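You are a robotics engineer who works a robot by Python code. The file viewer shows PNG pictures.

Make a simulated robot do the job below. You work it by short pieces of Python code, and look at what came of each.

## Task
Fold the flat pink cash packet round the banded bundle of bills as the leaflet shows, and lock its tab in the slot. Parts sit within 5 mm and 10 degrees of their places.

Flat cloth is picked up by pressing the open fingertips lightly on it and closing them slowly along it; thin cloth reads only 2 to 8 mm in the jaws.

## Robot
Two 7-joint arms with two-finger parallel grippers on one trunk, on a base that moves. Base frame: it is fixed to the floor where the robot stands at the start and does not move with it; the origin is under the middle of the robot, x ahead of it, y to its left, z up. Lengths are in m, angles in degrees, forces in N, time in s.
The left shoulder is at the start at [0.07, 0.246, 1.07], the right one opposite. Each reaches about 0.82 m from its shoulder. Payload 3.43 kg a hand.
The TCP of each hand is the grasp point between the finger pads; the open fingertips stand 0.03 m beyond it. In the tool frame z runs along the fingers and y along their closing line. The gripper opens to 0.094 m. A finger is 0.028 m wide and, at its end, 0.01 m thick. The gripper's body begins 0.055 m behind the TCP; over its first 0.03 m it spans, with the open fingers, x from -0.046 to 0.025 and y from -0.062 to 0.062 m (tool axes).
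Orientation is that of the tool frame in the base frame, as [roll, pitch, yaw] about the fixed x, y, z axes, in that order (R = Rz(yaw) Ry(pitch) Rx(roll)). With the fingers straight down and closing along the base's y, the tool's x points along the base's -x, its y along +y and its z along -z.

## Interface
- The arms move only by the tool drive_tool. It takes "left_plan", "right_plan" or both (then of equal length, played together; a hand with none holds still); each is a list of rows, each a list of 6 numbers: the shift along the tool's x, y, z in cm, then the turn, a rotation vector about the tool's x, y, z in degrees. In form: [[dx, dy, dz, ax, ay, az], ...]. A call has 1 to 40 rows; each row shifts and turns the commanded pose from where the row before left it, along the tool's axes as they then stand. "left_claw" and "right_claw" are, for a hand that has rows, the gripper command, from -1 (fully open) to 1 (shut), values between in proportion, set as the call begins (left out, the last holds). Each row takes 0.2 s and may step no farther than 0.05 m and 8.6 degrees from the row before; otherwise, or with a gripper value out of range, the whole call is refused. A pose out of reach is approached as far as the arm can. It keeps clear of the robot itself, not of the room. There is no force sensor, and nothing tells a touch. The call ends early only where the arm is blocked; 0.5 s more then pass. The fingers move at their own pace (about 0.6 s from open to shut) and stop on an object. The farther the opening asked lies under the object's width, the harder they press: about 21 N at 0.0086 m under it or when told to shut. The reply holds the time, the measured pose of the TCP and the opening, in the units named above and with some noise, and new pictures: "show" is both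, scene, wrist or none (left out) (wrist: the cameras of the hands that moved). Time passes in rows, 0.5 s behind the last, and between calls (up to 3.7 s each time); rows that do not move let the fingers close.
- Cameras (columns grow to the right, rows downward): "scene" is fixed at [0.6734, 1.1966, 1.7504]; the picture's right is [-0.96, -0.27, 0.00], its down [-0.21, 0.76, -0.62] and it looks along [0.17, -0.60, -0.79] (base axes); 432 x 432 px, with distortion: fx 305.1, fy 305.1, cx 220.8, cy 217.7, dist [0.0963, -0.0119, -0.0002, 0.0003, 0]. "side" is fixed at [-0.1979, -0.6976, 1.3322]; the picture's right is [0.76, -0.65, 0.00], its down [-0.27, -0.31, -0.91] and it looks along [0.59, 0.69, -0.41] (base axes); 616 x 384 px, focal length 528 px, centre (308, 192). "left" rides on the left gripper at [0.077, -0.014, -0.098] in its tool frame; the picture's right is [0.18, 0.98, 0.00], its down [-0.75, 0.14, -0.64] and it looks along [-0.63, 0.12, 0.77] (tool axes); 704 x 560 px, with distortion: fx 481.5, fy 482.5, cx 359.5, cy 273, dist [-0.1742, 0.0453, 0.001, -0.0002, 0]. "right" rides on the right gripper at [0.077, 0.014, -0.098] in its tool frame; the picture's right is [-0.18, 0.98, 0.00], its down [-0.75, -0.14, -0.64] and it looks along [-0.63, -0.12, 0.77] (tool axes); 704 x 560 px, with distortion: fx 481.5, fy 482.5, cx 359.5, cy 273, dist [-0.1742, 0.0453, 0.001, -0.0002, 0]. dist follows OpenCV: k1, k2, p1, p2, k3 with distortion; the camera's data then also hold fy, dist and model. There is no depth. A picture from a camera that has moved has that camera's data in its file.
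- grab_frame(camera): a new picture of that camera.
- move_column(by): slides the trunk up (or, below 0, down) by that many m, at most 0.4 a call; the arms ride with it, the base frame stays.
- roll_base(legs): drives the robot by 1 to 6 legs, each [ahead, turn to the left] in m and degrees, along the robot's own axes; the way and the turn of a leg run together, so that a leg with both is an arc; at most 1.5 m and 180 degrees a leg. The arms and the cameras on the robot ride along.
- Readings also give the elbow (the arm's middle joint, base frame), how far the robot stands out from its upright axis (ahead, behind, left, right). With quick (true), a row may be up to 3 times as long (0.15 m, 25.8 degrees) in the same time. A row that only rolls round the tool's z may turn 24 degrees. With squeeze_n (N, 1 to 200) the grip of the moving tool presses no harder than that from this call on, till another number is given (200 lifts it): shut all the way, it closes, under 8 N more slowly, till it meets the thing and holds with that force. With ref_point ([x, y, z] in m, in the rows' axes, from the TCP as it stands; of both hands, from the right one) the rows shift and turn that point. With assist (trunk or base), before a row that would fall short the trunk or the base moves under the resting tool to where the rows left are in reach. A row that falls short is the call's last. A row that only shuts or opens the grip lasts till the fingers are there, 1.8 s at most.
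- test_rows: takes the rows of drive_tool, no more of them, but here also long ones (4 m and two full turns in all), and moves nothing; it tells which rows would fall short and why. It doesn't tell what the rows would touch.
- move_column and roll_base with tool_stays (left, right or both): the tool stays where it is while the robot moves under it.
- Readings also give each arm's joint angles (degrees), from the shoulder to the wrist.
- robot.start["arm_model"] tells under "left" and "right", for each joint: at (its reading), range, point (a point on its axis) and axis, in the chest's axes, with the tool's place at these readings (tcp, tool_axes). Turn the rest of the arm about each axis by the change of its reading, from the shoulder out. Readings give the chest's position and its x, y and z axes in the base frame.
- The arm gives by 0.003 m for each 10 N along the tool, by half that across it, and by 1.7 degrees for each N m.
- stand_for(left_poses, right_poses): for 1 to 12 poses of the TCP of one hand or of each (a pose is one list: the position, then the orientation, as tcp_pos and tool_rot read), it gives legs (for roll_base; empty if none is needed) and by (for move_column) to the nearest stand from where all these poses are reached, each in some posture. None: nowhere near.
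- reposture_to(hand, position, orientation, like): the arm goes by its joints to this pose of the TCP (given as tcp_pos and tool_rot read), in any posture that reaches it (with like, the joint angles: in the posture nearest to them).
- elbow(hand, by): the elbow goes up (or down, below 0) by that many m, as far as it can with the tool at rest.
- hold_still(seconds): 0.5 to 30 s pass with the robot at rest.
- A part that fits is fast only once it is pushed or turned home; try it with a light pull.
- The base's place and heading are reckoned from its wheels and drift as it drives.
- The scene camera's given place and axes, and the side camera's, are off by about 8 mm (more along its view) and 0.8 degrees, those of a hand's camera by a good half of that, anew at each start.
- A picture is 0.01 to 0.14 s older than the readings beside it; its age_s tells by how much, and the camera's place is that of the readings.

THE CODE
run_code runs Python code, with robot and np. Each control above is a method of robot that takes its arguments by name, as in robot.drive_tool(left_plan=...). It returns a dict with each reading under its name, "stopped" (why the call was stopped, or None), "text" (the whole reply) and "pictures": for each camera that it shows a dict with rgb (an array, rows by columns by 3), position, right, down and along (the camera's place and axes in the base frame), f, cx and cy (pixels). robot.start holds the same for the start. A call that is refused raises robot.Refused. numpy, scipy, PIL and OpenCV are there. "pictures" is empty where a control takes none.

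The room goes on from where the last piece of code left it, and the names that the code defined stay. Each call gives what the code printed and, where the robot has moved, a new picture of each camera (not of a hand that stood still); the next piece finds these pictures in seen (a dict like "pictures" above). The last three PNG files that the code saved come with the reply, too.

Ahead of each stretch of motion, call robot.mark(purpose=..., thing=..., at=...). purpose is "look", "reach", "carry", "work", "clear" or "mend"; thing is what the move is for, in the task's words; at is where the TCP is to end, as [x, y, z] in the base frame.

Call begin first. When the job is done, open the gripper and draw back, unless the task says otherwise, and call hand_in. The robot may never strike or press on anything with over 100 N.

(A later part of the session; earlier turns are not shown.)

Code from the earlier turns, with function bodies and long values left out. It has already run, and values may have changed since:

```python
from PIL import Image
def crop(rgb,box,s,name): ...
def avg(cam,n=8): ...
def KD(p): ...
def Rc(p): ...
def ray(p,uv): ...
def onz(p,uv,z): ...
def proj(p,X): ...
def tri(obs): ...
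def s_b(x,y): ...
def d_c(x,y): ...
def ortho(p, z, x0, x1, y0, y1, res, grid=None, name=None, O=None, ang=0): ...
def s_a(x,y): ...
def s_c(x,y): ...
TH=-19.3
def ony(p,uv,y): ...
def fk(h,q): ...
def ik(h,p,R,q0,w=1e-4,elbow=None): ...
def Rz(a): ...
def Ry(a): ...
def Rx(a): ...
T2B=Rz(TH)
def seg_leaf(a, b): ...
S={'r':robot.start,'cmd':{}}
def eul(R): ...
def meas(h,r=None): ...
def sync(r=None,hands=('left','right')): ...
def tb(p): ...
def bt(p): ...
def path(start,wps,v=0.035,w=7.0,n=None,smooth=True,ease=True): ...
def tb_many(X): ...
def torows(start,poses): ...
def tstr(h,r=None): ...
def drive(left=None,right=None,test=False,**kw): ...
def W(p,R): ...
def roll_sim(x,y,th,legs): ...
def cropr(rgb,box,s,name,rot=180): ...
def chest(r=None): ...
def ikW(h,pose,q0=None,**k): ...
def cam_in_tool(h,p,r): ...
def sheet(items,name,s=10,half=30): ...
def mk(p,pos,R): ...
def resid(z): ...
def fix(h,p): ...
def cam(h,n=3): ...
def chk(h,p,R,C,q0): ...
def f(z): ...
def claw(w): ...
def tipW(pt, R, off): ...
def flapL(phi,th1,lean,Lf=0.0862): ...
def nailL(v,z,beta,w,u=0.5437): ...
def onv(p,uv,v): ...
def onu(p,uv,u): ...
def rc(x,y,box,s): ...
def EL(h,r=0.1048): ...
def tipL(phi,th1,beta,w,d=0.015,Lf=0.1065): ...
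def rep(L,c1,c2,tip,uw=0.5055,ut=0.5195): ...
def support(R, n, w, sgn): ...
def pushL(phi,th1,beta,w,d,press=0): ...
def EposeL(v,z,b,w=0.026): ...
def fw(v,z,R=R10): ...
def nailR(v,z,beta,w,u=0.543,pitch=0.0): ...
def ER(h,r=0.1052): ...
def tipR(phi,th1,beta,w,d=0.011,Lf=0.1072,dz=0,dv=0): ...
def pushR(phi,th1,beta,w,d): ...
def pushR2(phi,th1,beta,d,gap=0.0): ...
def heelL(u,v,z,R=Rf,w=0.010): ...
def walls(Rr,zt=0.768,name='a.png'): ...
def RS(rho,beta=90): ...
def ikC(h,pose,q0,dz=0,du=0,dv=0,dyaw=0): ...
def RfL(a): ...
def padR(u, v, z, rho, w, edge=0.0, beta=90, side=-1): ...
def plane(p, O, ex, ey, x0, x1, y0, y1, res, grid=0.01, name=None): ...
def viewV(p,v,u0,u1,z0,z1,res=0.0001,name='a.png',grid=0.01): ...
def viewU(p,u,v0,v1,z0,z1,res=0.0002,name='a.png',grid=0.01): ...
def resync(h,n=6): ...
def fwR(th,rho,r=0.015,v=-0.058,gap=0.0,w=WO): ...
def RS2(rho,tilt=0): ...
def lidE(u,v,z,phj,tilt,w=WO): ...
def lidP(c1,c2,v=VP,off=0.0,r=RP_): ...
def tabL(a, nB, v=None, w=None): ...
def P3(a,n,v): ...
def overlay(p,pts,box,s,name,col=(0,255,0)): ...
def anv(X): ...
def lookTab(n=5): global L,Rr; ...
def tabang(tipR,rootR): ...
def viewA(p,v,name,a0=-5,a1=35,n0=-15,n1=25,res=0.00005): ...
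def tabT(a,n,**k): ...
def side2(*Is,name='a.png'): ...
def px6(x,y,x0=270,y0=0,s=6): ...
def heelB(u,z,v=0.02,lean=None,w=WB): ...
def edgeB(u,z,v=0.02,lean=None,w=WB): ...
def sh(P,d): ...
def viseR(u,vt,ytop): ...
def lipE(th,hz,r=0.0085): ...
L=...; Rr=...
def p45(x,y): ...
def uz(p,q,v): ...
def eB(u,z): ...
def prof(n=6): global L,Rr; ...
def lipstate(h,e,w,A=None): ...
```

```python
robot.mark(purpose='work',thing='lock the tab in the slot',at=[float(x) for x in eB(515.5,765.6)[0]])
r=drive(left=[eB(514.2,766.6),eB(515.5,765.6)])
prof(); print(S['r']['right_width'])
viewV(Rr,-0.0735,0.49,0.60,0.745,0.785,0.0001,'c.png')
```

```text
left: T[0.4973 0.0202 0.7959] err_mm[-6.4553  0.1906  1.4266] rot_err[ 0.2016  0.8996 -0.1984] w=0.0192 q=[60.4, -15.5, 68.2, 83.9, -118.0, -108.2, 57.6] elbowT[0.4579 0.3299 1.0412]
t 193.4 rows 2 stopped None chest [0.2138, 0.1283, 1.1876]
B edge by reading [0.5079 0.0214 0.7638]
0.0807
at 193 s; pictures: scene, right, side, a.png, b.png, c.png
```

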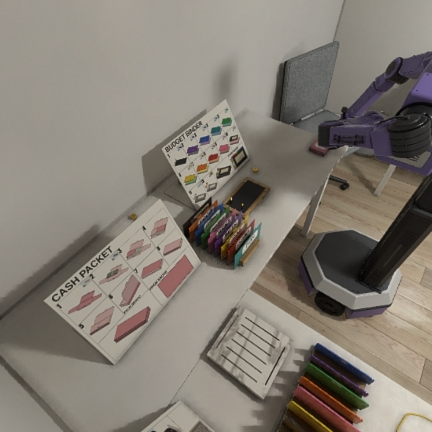

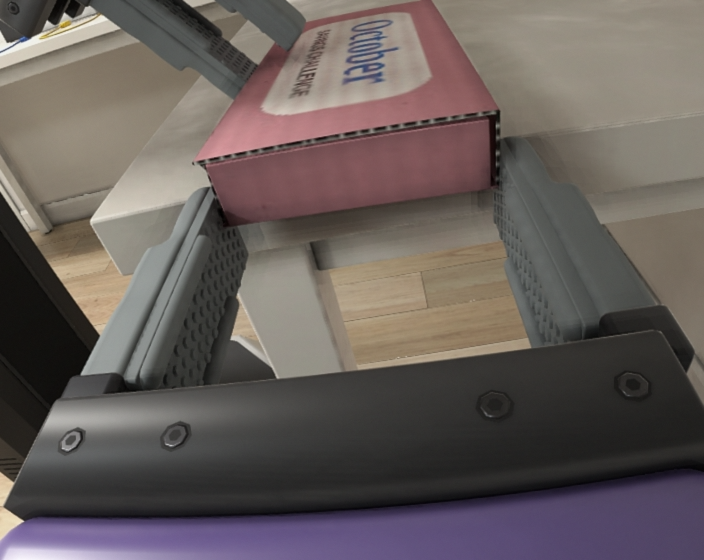

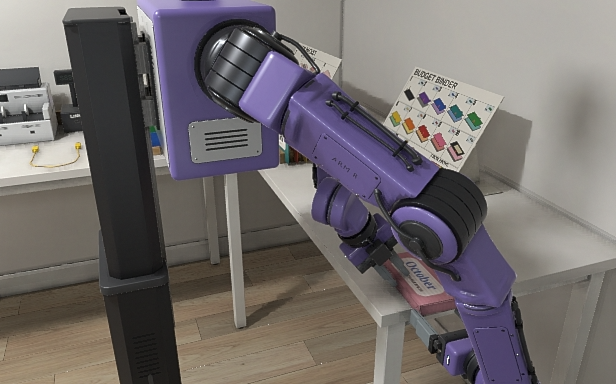

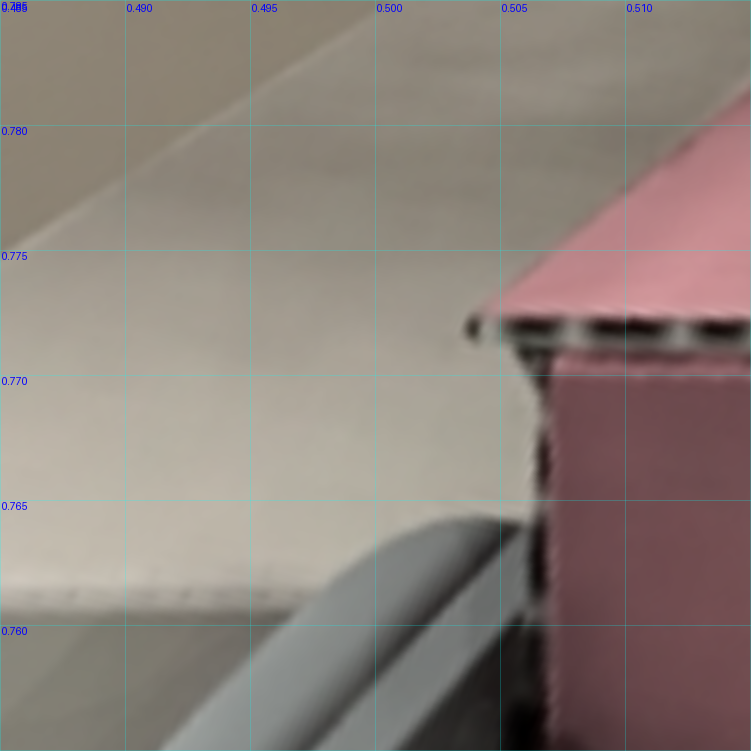

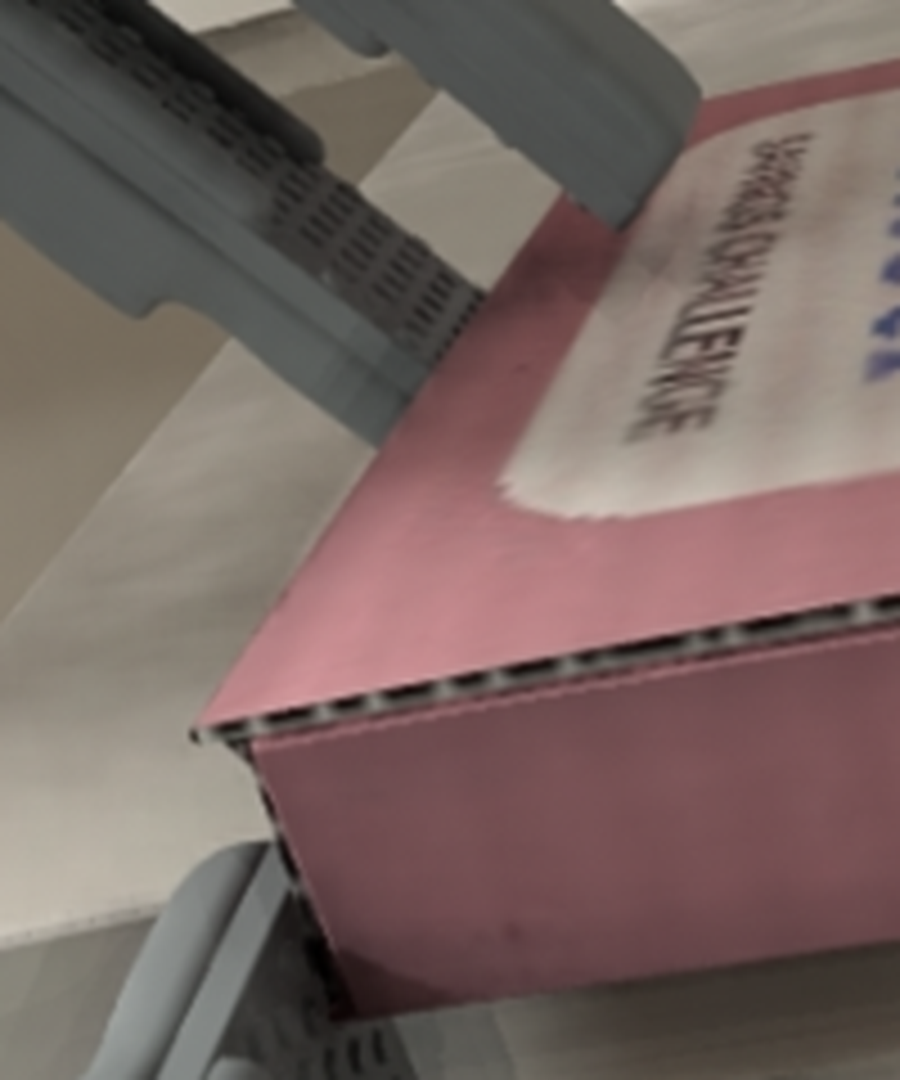

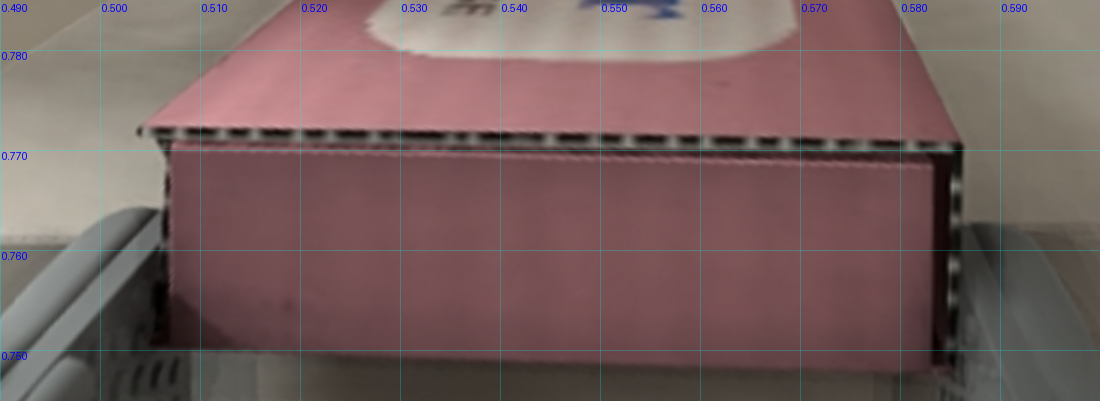

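```python
r=drive(left=[eB(518.0,766.4),eB(518.0,766.4),eB(512,765.4),eB(506,764.3),eB(501,763.6)])
prof(); print(S['r']['right_width'])
viewV(Rr,-0.0735,0.49,0.60,0.745,0.785,0.0001,'c.png')
```

```text
left: T[0.4898 0.0209 0.7924] err_mm[ 0.6023  0.8689 -0.0734] rot_err[ 0.0002  0.2    -0.1   ] w=0.0174 q=[59.9, -16.3, 67.0, 84.1, -118.0, -109.6, 60.1] elbowT[0.457  0.3303 1.0417]
t 194.7 rows 5 stopped None chest [0.2138, 0.1283, 1.1876]
B edge by reading [0.5012 0.0211 0.7633]
0.0807
at 195 s; pictures: scene, right, left, side, a.png, b.png, c.png
```

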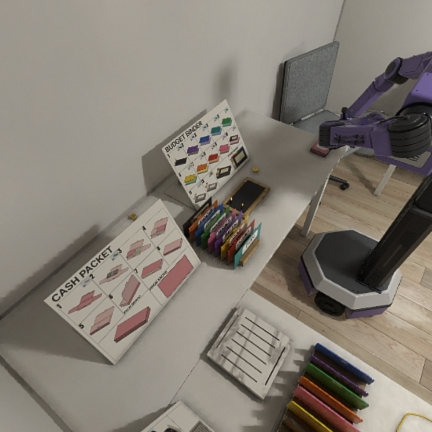

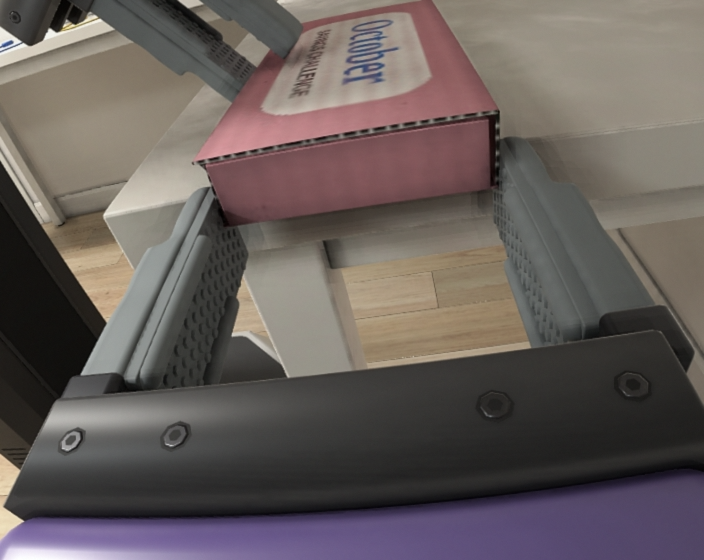

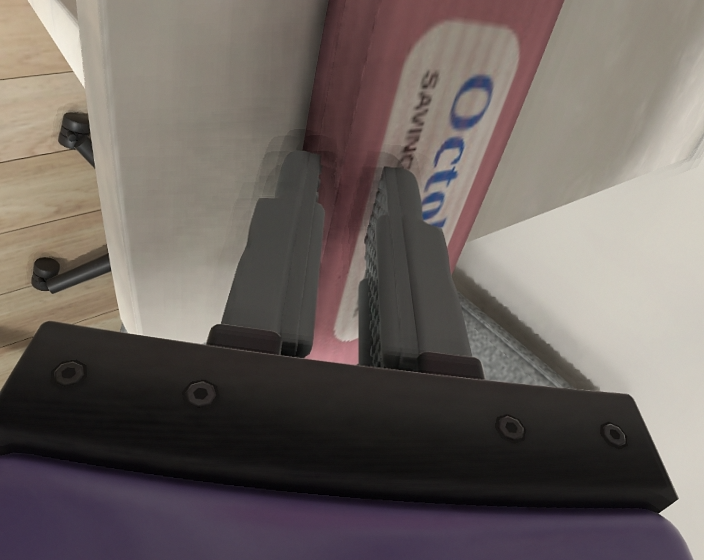

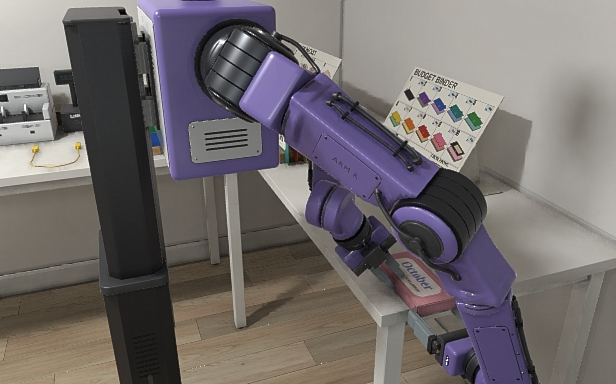

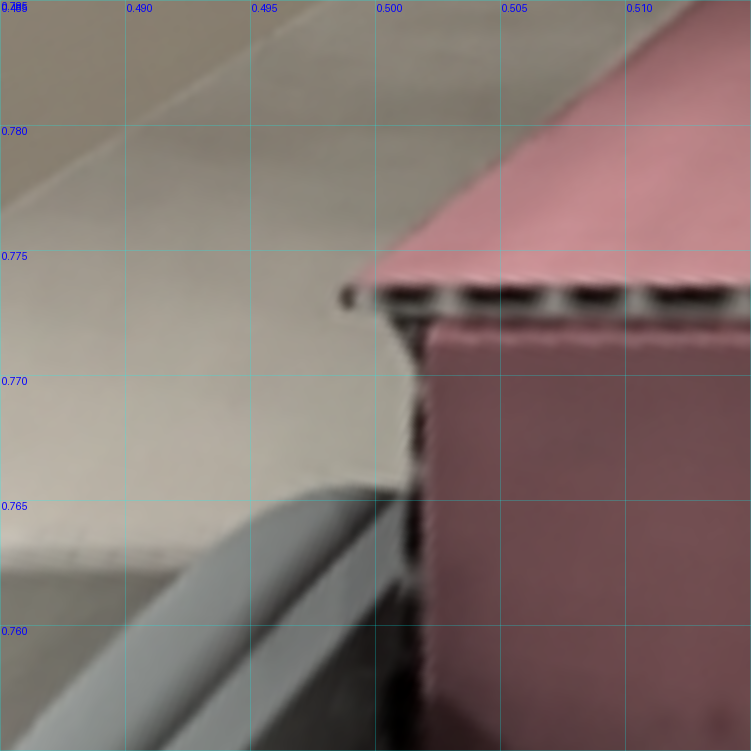

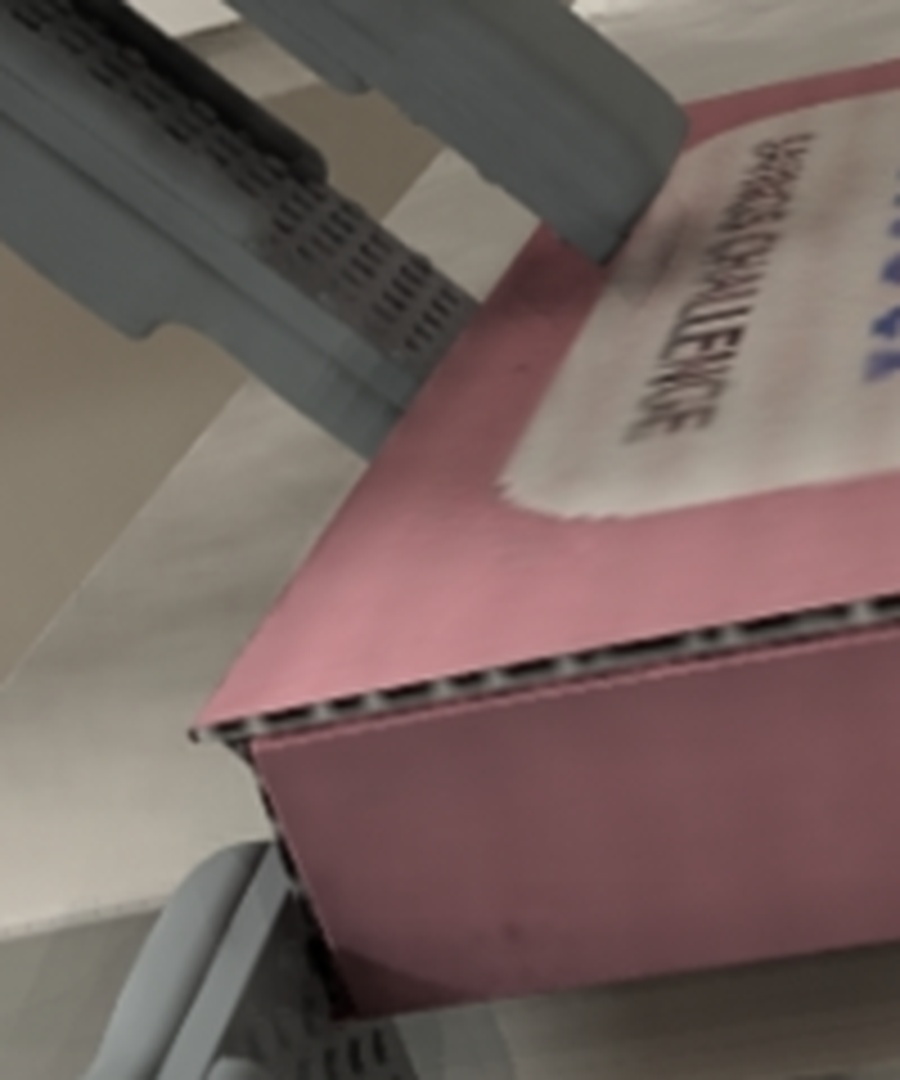

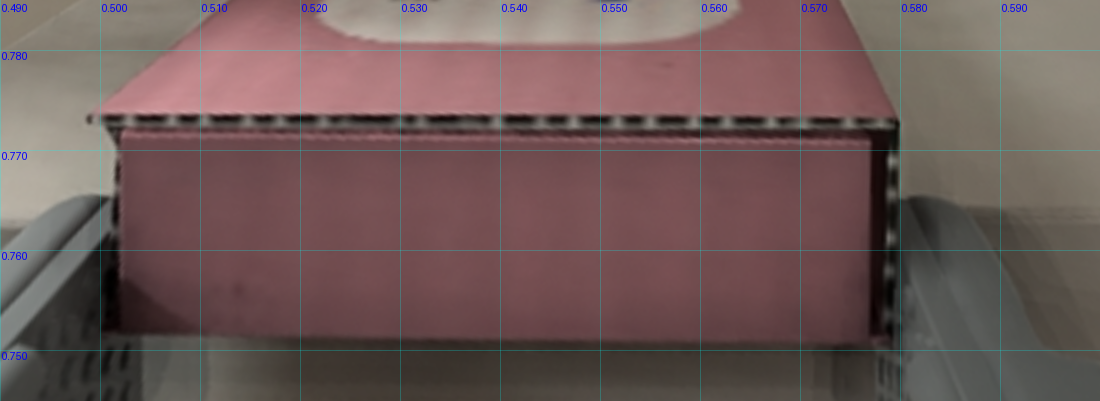

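```python
tg=W([0.5415,0.060,0.826],RfL(0))
p1=edgeB(0.478,0.798,0.026,35)
pl1=[edgeB(0.495,0.769),edgeB(0.486,0.783,0.022,37),p1]
pl2=path(p1,[W([0.505,0.047,0.842],RfL(17)),tg],v=0.025,w=7.5)
r=drive(left=pl1+pl2,test=True)
if 'every row' in r['text']:
    robot.mark(purpose='clear',thing='lip of the cash packet',at=[float(x) for x in p1[0]])
    r=drive(left=pl1)
    robot.mark(purpose='reach',thing='folded cash packet',at=[float(x) for x in tg[0]])
    r=drive(left=pl2,left_claw=-1)
    Rr=cam('right',5); L=cam('left',6)
    viewV(Rr,-0.0735,0.49,0.60,0.745,0.785,0.0001,'a.png')
    ortho(L,0.7725,0.48,0.60,-0.02,0.12,0.00014,0.01,'b.png',ang=TH)
    viewV(L,0.0965,0.49,0.60,0.74,0.785,0.0001,'c.png'); print(bt(L['position']))
```

```text
every row is in reach
left: T[0.4691 0.0266 0.8279] err_mm[1.3044 0.6275 0.45  ] rot_err[-0.0003 -0.1    -0.3   ] w=0.0171 q=[61.0, -14.0, 71.2, 92.4, -111.1, -117.9, 63.8] elbowT[0.4643 0.3379 1.0475]
t 195.8 rows 3 stopped None chest [0.214, 0.127, 1.1888]
left: T[0.5406 0.0612 0.8265] err_mm[-0.8544  1.2324  0.5   ] rot_err[-0.2 -0.  -0. ] w=0.0937 q=[60.0, -3.3, 90.9, 80.1, -86.6, -105.6, 27.3] elbowT[0.4792 0.3911 1.0476]
t 197.5 rows 6 stopped None chest [0.2136, 0.1267, 1.1907]
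[0.5298 0.1397 0.9231]
at 197 s; pictures: scene, left, side, a.png, b.png, c.png
```

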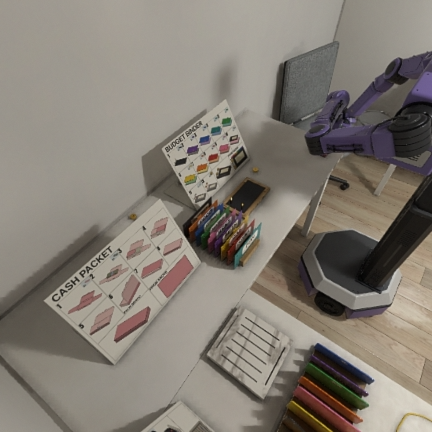

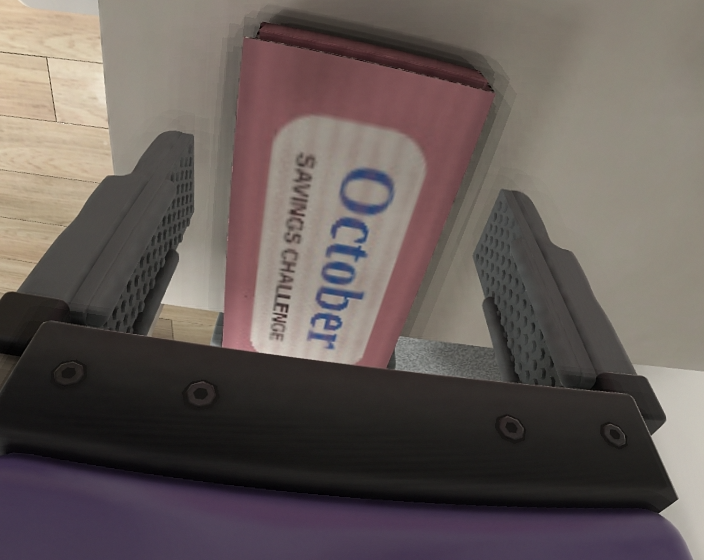

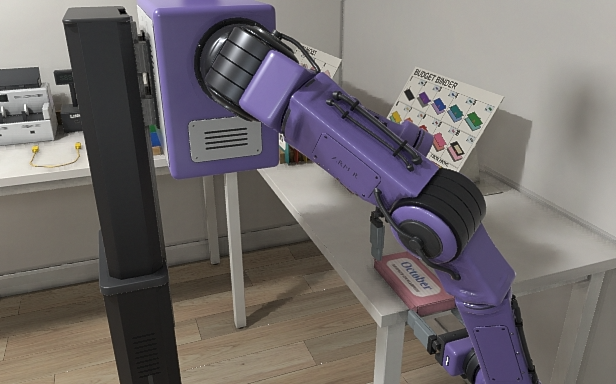

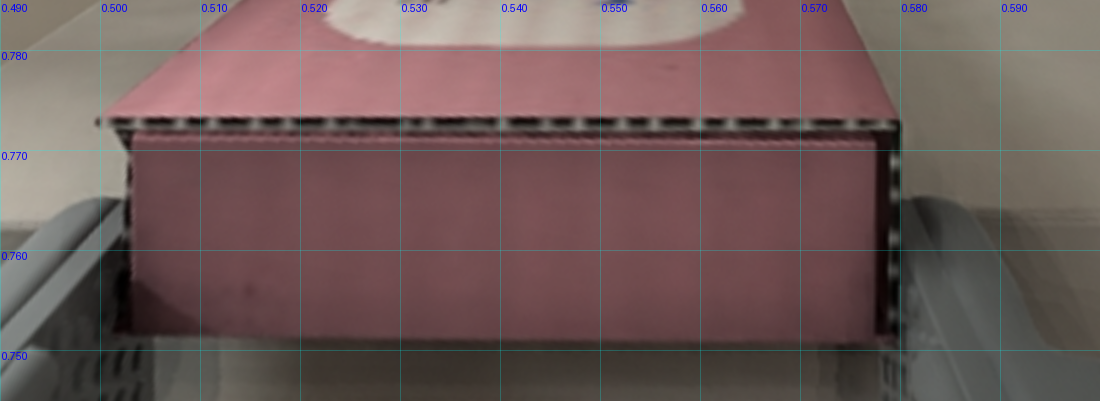

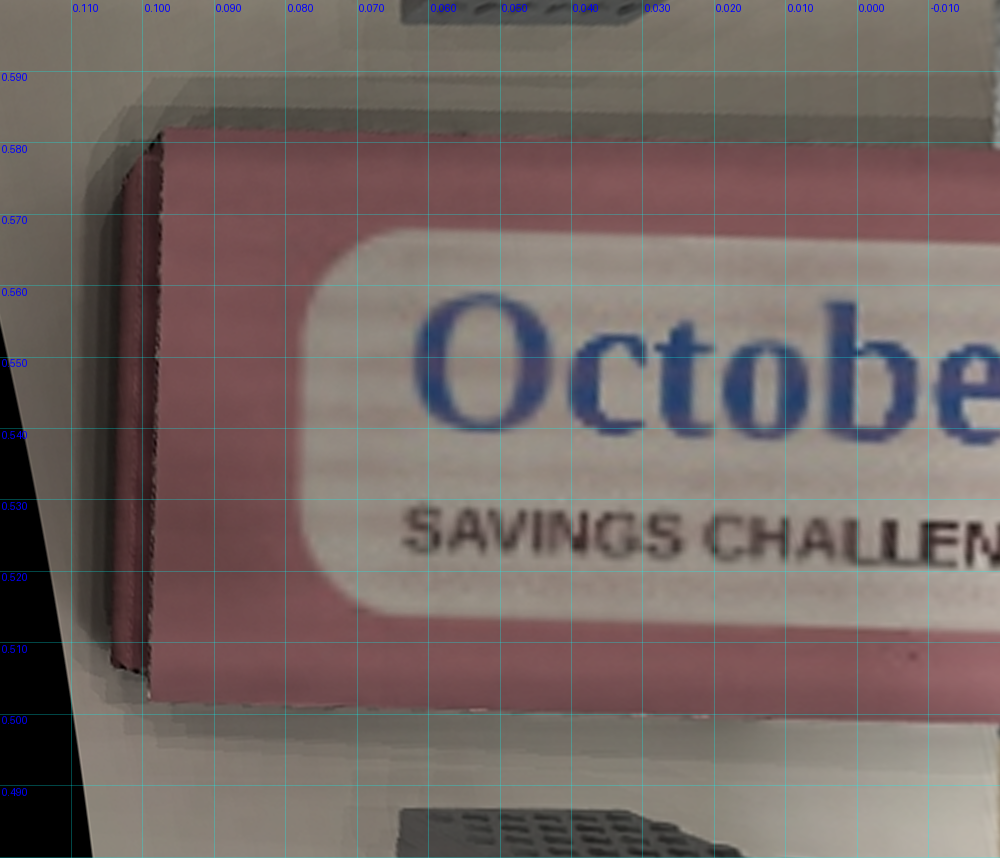

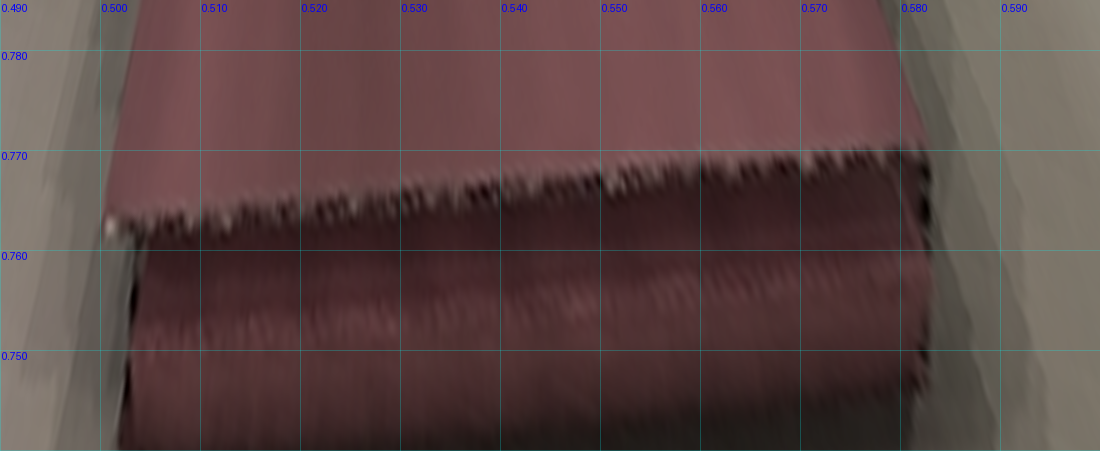

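```python
L=cam('left',16)
def gam(I,g=0.55): return Image.fromarray((255*(np.asarray(I)/255.)**g).astype(np.uint8))
Ia=gam(Image.fromarray(L['rgb']).crop((235,10,305,70)).resize((840,720),Image.BICUBIC))
Ib=gam(Image.fromarray(L['rgb']).crop((445,50,515,110)).resize((840,720),Image.BICUBIC))
Ia.save('a.png'); Ib.save('b.png')
# mean brightness across the end, along the wall
ang=np.arctan2(0.0992-0.0973,0.080)
I=plane(L,[0.542,0.0982,0.7725],[np.sin(ang),np.cos(ang),0],[np.cos(ang),-np.sin(ang),0],-0.004,0.010,-0.03,0.03,0.0001,None)
pr_=np.asarray(I).astype(float).mean(0)
for i in range(0,140,3): print('%.1f'%(-4+i*0.1),np.round(pr_[i]).astype(int))
```

```text
-4.0 [114  75  77]
-3.7 [114  75  77]
-3.4 [114  75  77]
-3.1 [113  75  76]
-2.8 [113  75  76]
-2.5 [113  75  76]
-2.2 [113  75  77]
-1.9 [113  75  77]
-1.6 [114  75  77]
-1.3 [114  75  77]
-1.0 [114  76  77]
-0.7 [114  78  79]
-0.4 [111  79  79]
-0.1 [80 55 55]
0.2 [60 40 39]
0.5 [49 29 29]
0.8 [50 28 29]
1.1 [53 30 31]
1.4 [56 32 34]
1.7 [63 36 39]
2.0 [67 39 41]
2.3 [67 38 40]
2.6 [75 45 47]
2.9 [82 51 52]
3.2 [83 52 53]
3.5 [80 50 51]
3.8 [79 50 51]
4.1 [76 48 48]
4.4 [71 45 45]
4.7 [66 42 42]
5.0 [59 38 38]
5.3 [48 32 31]
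5.6 [37 26 25]
5.9 [33 27 25]
6.2 [33 29 26]
6.5 [35 32 28]
6.8 [42 38 34]
7.1 [48 44 40]
7.4 [48 44 40]
7.7 [48 43 39]
8.0 [49 44 40]
8.3 [52 47 42]
8.6 [60 54 49]
8.9 [64 58 53]
9.2 [65 59 54]
9.5 [65 59 54]
9.8 [66 60 55]
at 197 s; pictures: a.png, b.png
```

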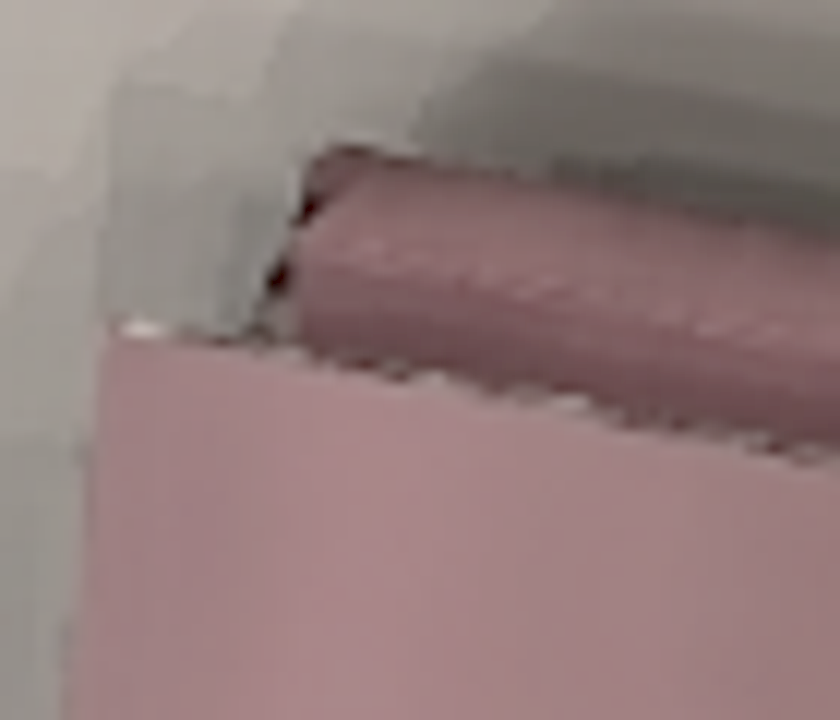

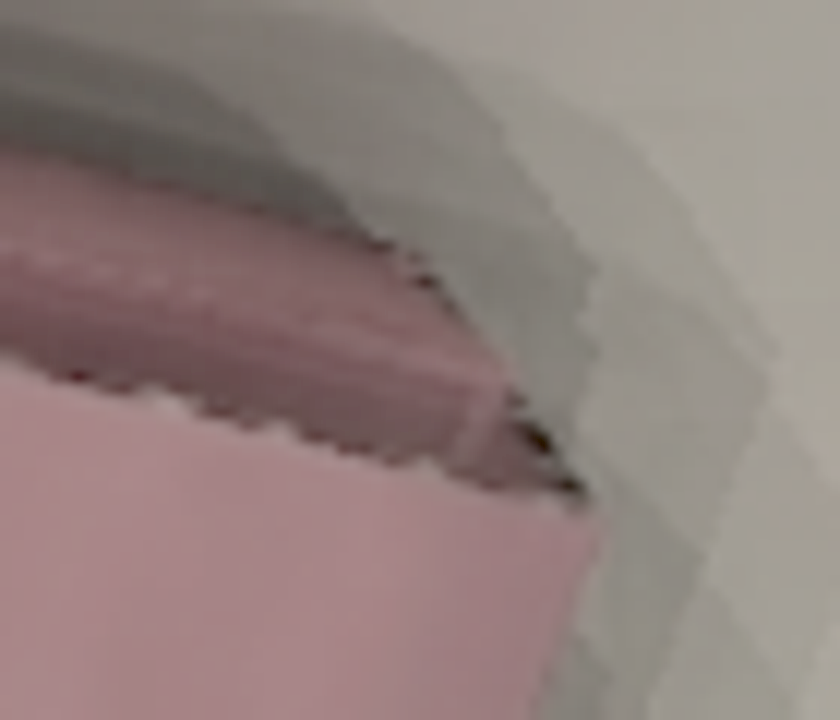

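```python
Rg_=Rz(-1.4)@RfL(0)
off=bt(L['tool'][0]-S['cmd']['left'][0]); print(off)
g=W(np.array([0.5408,0.050,0.7855])-off*[1,0,0],Rg_)
pl=path(S['cmd']['left'],[W(np.array([0.5408,0.053,0.808])-off*[1,0,0],Rg_),g],v=0.014)
c=S['cmd']['right']
out=W([0.455,-0.155,0.805],RS(-55))
pr=[c,c,sh(c,[0,-0.012,0])]+path(sh(c,[0,-0.012,0]),[sh(c,[-0.008,-0.04,0.008]),out],v=0.03,w=7.5)
r=drive(left=pl,test=True); r2=drive(right=pr,test=True)
if 'every row' in r['text'] and 'every row' in r2['text']:
    robot.mark(purpose='reach',thing='folded cash packet',at=[float(x) for x in g[0]])
    r=drive(left=pl)
    r=drive(left=[g],left_claw=1,squeeze_n=10)
    robot.mark(purpose='clear',thing='end of the cash packet',at=[float(x) for x in out[0]])
    r=drive(right=pr,right_claw=-1)
    Rr=cam('right',10); L=cam('left',6)
    viewU(Rr,0.500,0.11,-0.09,0.74,0.785,0.00016,'a.png')
    viewV(Rr,-0.0735,0.49,0.60,0.745,0.785,0.0001,'b.png')
```

```text
[-0.0017  0.002  -0.0012]
every row is in reach
every row is in reach
left: T[0.5421 0.0492 0.7869] err_mm[-0.384  -0.7638  1.4   ] rot_err[-0.1022 -0.0977  0.2001] w=0.0937 q=[56.8, -6.7, 88.8, 72.2, -91.7, -99.6, 20.8] elbowT[0.4707 0.3739 1.0344]
t 199.0 rows 5 stopped None chest [0.2139, 0.1263, 1.1893]
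left: T[0.5419 0.0492 0.7867] err_mm[-0.5728 -0.8299  1.2   ] rot_err[-0.1022 -0.0977  0.2001] w=0.0822 q=[56.0, -6.7, 89.6, 72.1, -92.4, -100.3, 20.7] elbowT[0.4676 0.3747 1.0292]
t 200.3 rows 1 stopped None chest [0.214, 0.1263, 1.1897]
right: T[ 0.4553 -0.157   0.8047] err_mm[ 0.2596 -1.9506 -0.3   ] rot_err[-0.0584 -0.2998 -0.2182] w=0.094 q=[65.0, 68.5, 42.8, 75.2, 50.9, -109.1, 19.6] elbowT[ 0.3367 -0.3199  1.1195]
t 203.0 rows 10 stopped None chest [0.2138, 0.1262, 1.1897]
at 203 s; pictures: scene, right, left, side, a.png, b.png
```

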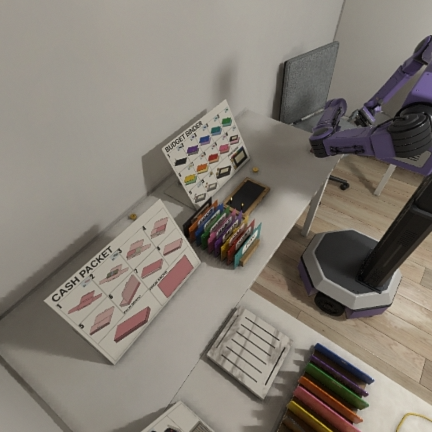

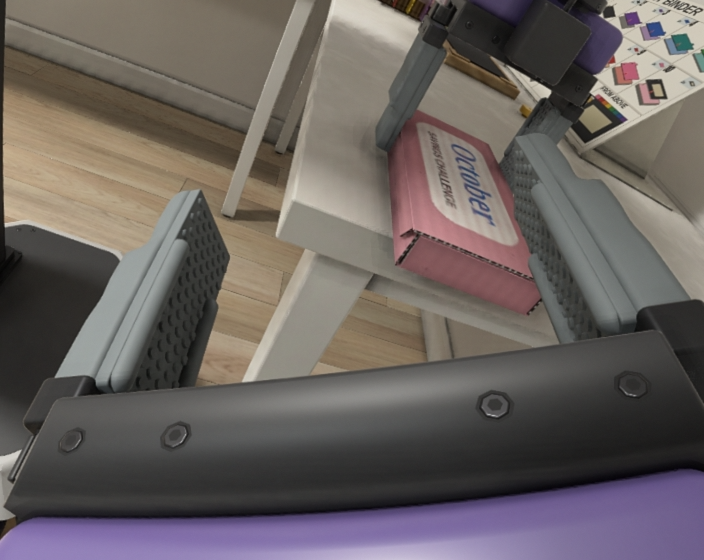

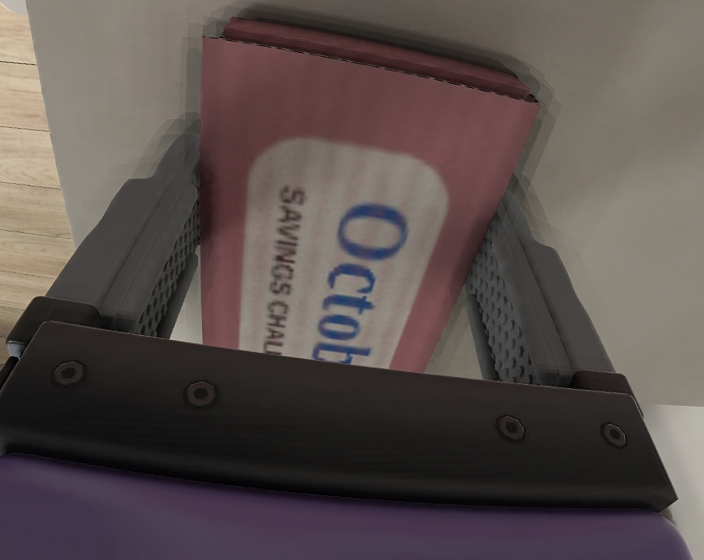

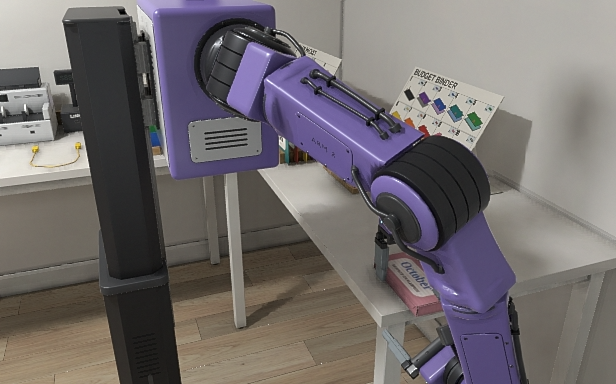

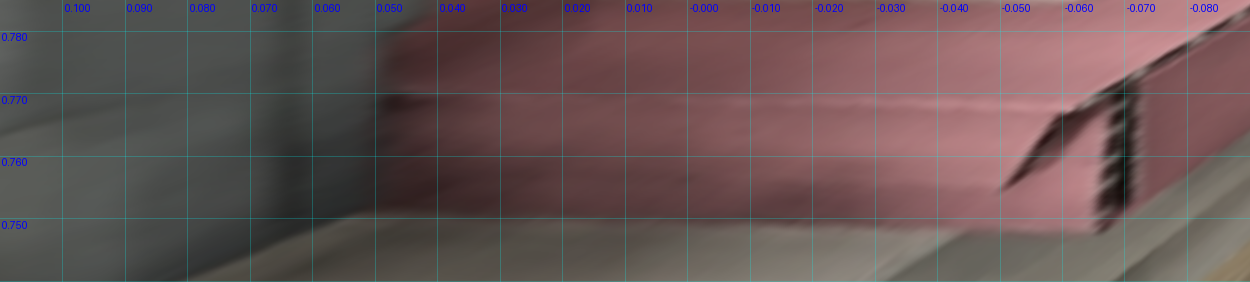

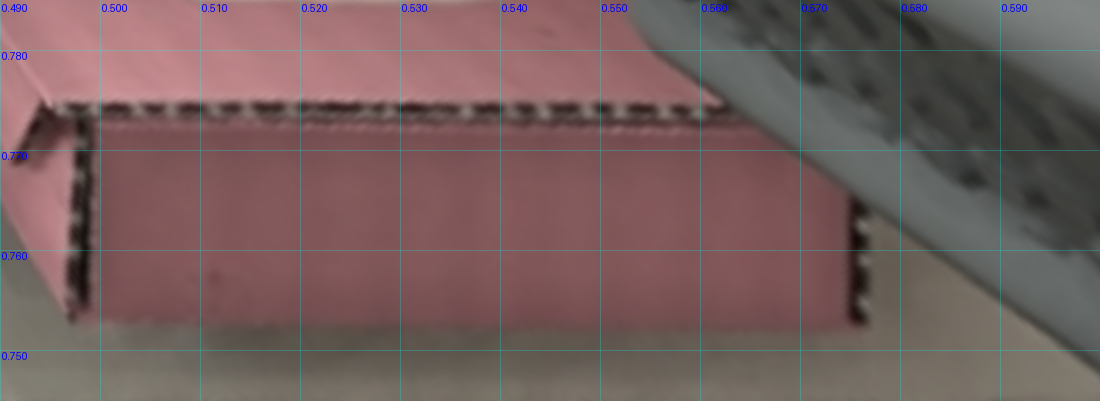

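```python
c=S['cmd']['left']
e=(c[0]+tb([0,0.168,0]),T2B@RfL(0))
pl=path(c,[sh(c,[0,0.02,0.0012]),(c[0]+tb([0,0.148,0.0012]),e[1]),e],v=0.022)
up=W([0.470,0.235,0.885],RfL(25))
pu=[e,e,sh(e,[0,0,0.012]),sh(e,[0,0,0.034])]+path(sh(e,[0,0,0.034]),[W([0.525,0.222,0.850],RfL(7)),up],v=0.028,w=7)
r=drive(left=pl+pu,test=True)
if 'every row' in r['text']:
    robot.mark(purpose='carry',thing='folded cash packet',at=[float(x) for x in e[0]])
    r=drive(left=pl)
    robot.mark(purpose='clear',thing='folded cash packet',at=[float(x) for x in up[0]])
    r=drive(left=pu,left_claw=-1,squeeze_n=200)
    L=cam('left',12); Rr=cam('right',10)
    ortho(L,0.7725,0.47,0.61,0.08,0.29,0.00018,0.01,'a.png',ang=TH); print(bt(L['position']))
    gam(viewU(L,0.500,0.28,0.08,0.74,0.785,0.00016,None),0.7).save('b.png')
    sd=avg('side',6); crop(sd['rgb'],(290,190,450,330),6,'c.png')
```

```text
every row is in reach
left: T[0.5441 0.2163 0.7863] err_mm[ 1.6163 -1.7147  0.8   ] rot_err[ 0.0001  0.1    -0.1   ] w=0.0822 q=[56.8, 25.8, 89.2, 102.8, -92.3, -98.8, 19.7] elbowT[0.4585 0.5335 1.0388]
t 205.1 rows 9 stopped None chest [0.214, 0.1263, 1.1885]
left: T[0.4695 0.2353 0.8865] err_mm[-0.4855  0.3052  1.5   ] rot_err[-0.0003 -0.3    -0.1   ] w=0.0942 q=[64.4, 31.4, 79.9, 137.1, -104.6, -121.1, 57.1] elbowT[0.4661 0.5632 1.07  ]
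t 207.8 rows 10 stopped None chest [0.2139, 0.1261, 1.1887]
[0.4183 0.3132 0.9701]
at 208 s; pictures: scene, left, side, a.png, b.png, c.png
```

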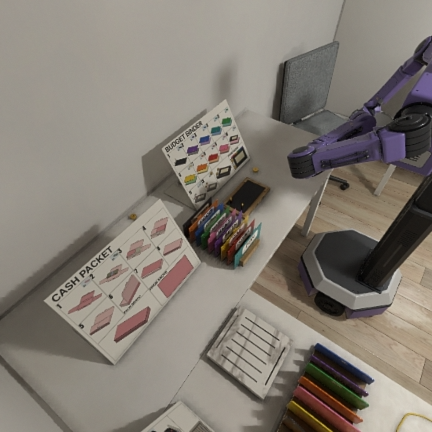

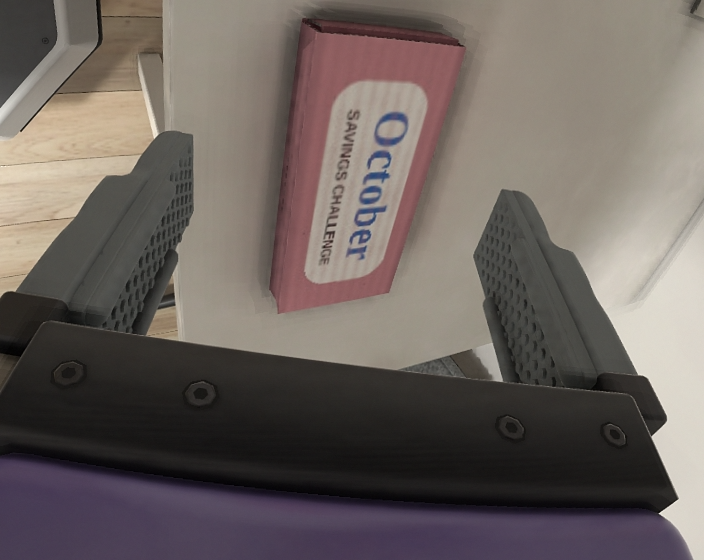

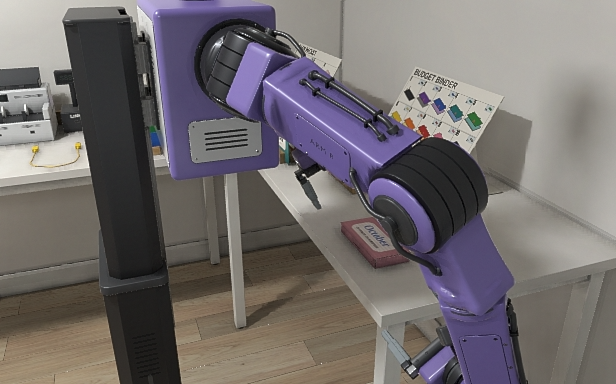

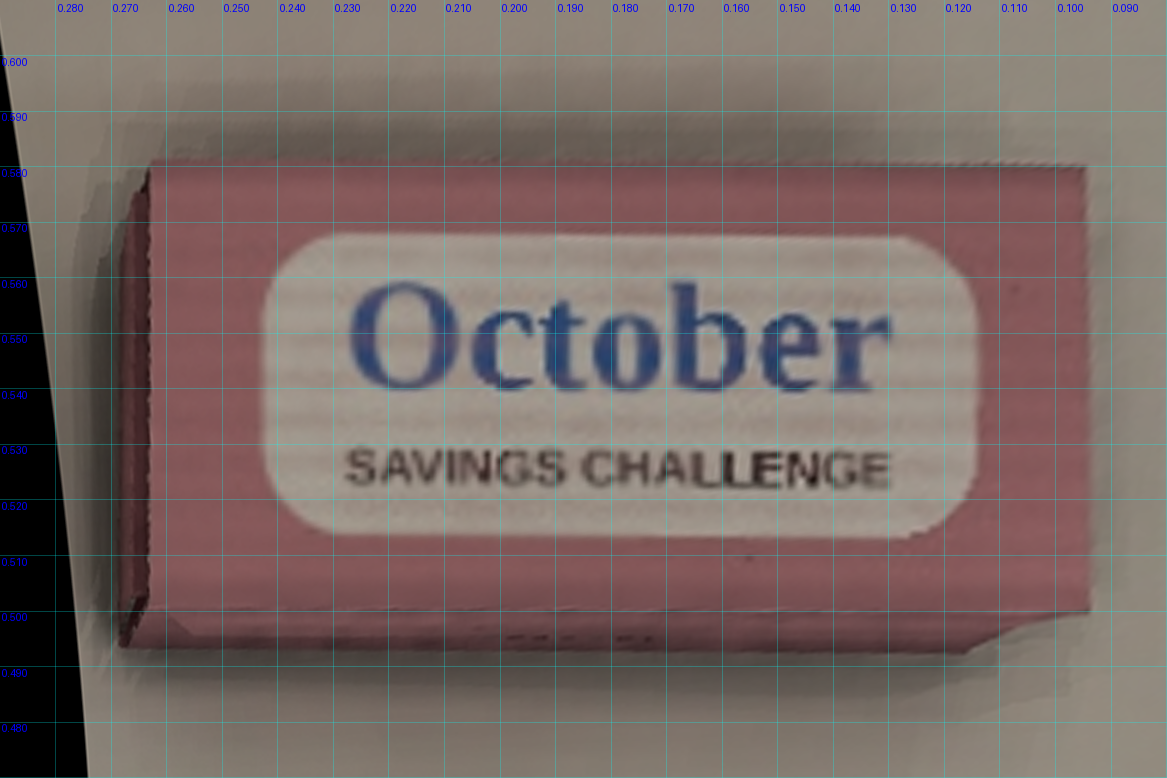

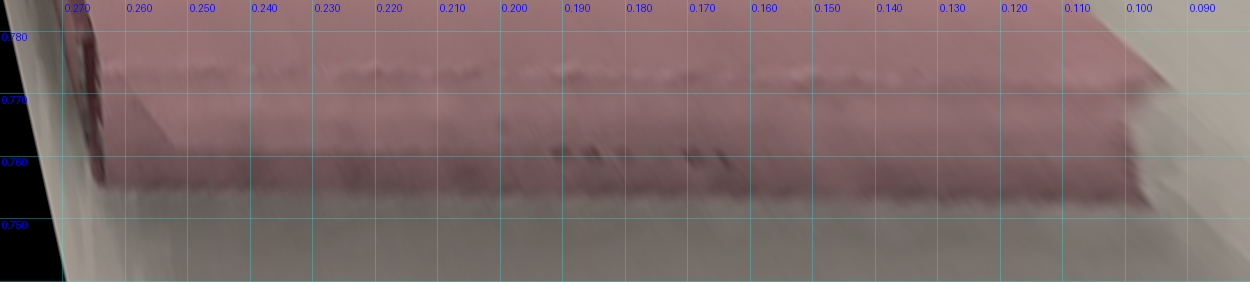

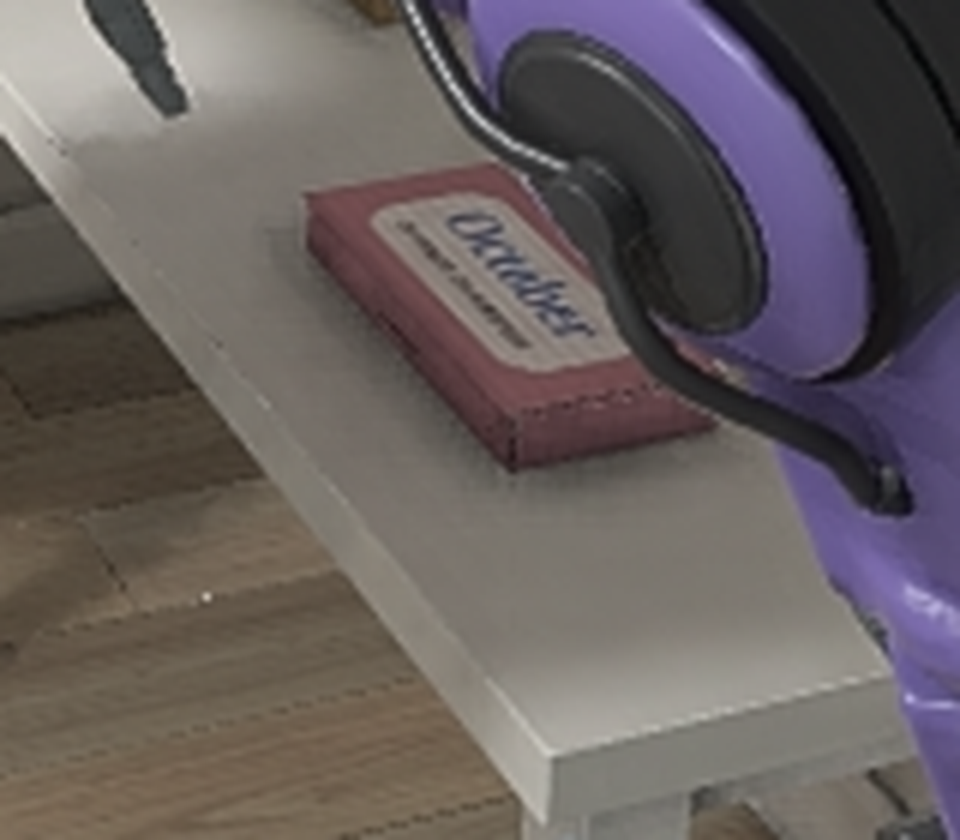

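```python
robot.hold_still(seconds=4)
L=cam('left',20); Rr=cam('right',16); print(bt(L['position']),bt(Rr['position']))
I=plane(L,[0.541,0.263,0.7725],[0,1,0],[1,0,0],-0.004,0.010,-0.025,0.025,0.0001,None)
pr_=np.asarray(I).astype(float).mean(0)
print([(round(-4+i*0.1,1),int(pr_[i][0])) for i in range(20,125,3)])
gam(Image.fromarray(L['rgb']).crop((285,0,485,80)).resize((1200,480),Image.BICUBIC)).save('a.png')
gam(viewV(Rr,0.0945,0.485,0.60,0.74,0.785,0.0001,None),0.75).save('b.png')
sc=avg('scene',4); Image.fromarray(sc['rgb']).resize((1080,1080),Image.LANCZOS).save('c.png')
```

```text
[0.4188 0.3132 0.9701] [ 0.4233 -0.2503  0.8747]
[(-2.0, 131), (-1.7, 131), (-1.4, 131), (-1.1, 131), (-0.8, 131), (-0.5, 133), (-0.2, 127), (0.1, 99), (0.4, 69), (0.7, 55), (1.0, 55), (1.3, 61), (1.6, 64), (1.9, 65), (2.2, 65), (2.5, 65), (2.8, 70), (3.1, 77), (3.4, 81), (3.7, 80), (4.0, 77), (4.3, 75), (4.6, 71), (4.9, 64), (5.2, 57), (5.5, 54), (5.8, 57), (6.1, 60), (6.4, 60), (6.7, 61), (7.0, 60), (7.3, 58), (7.6, 58), (7.9, 60), (8.2, 61)]
at 212 s; pictures: scene, side, a.png, b.png, c.png
```

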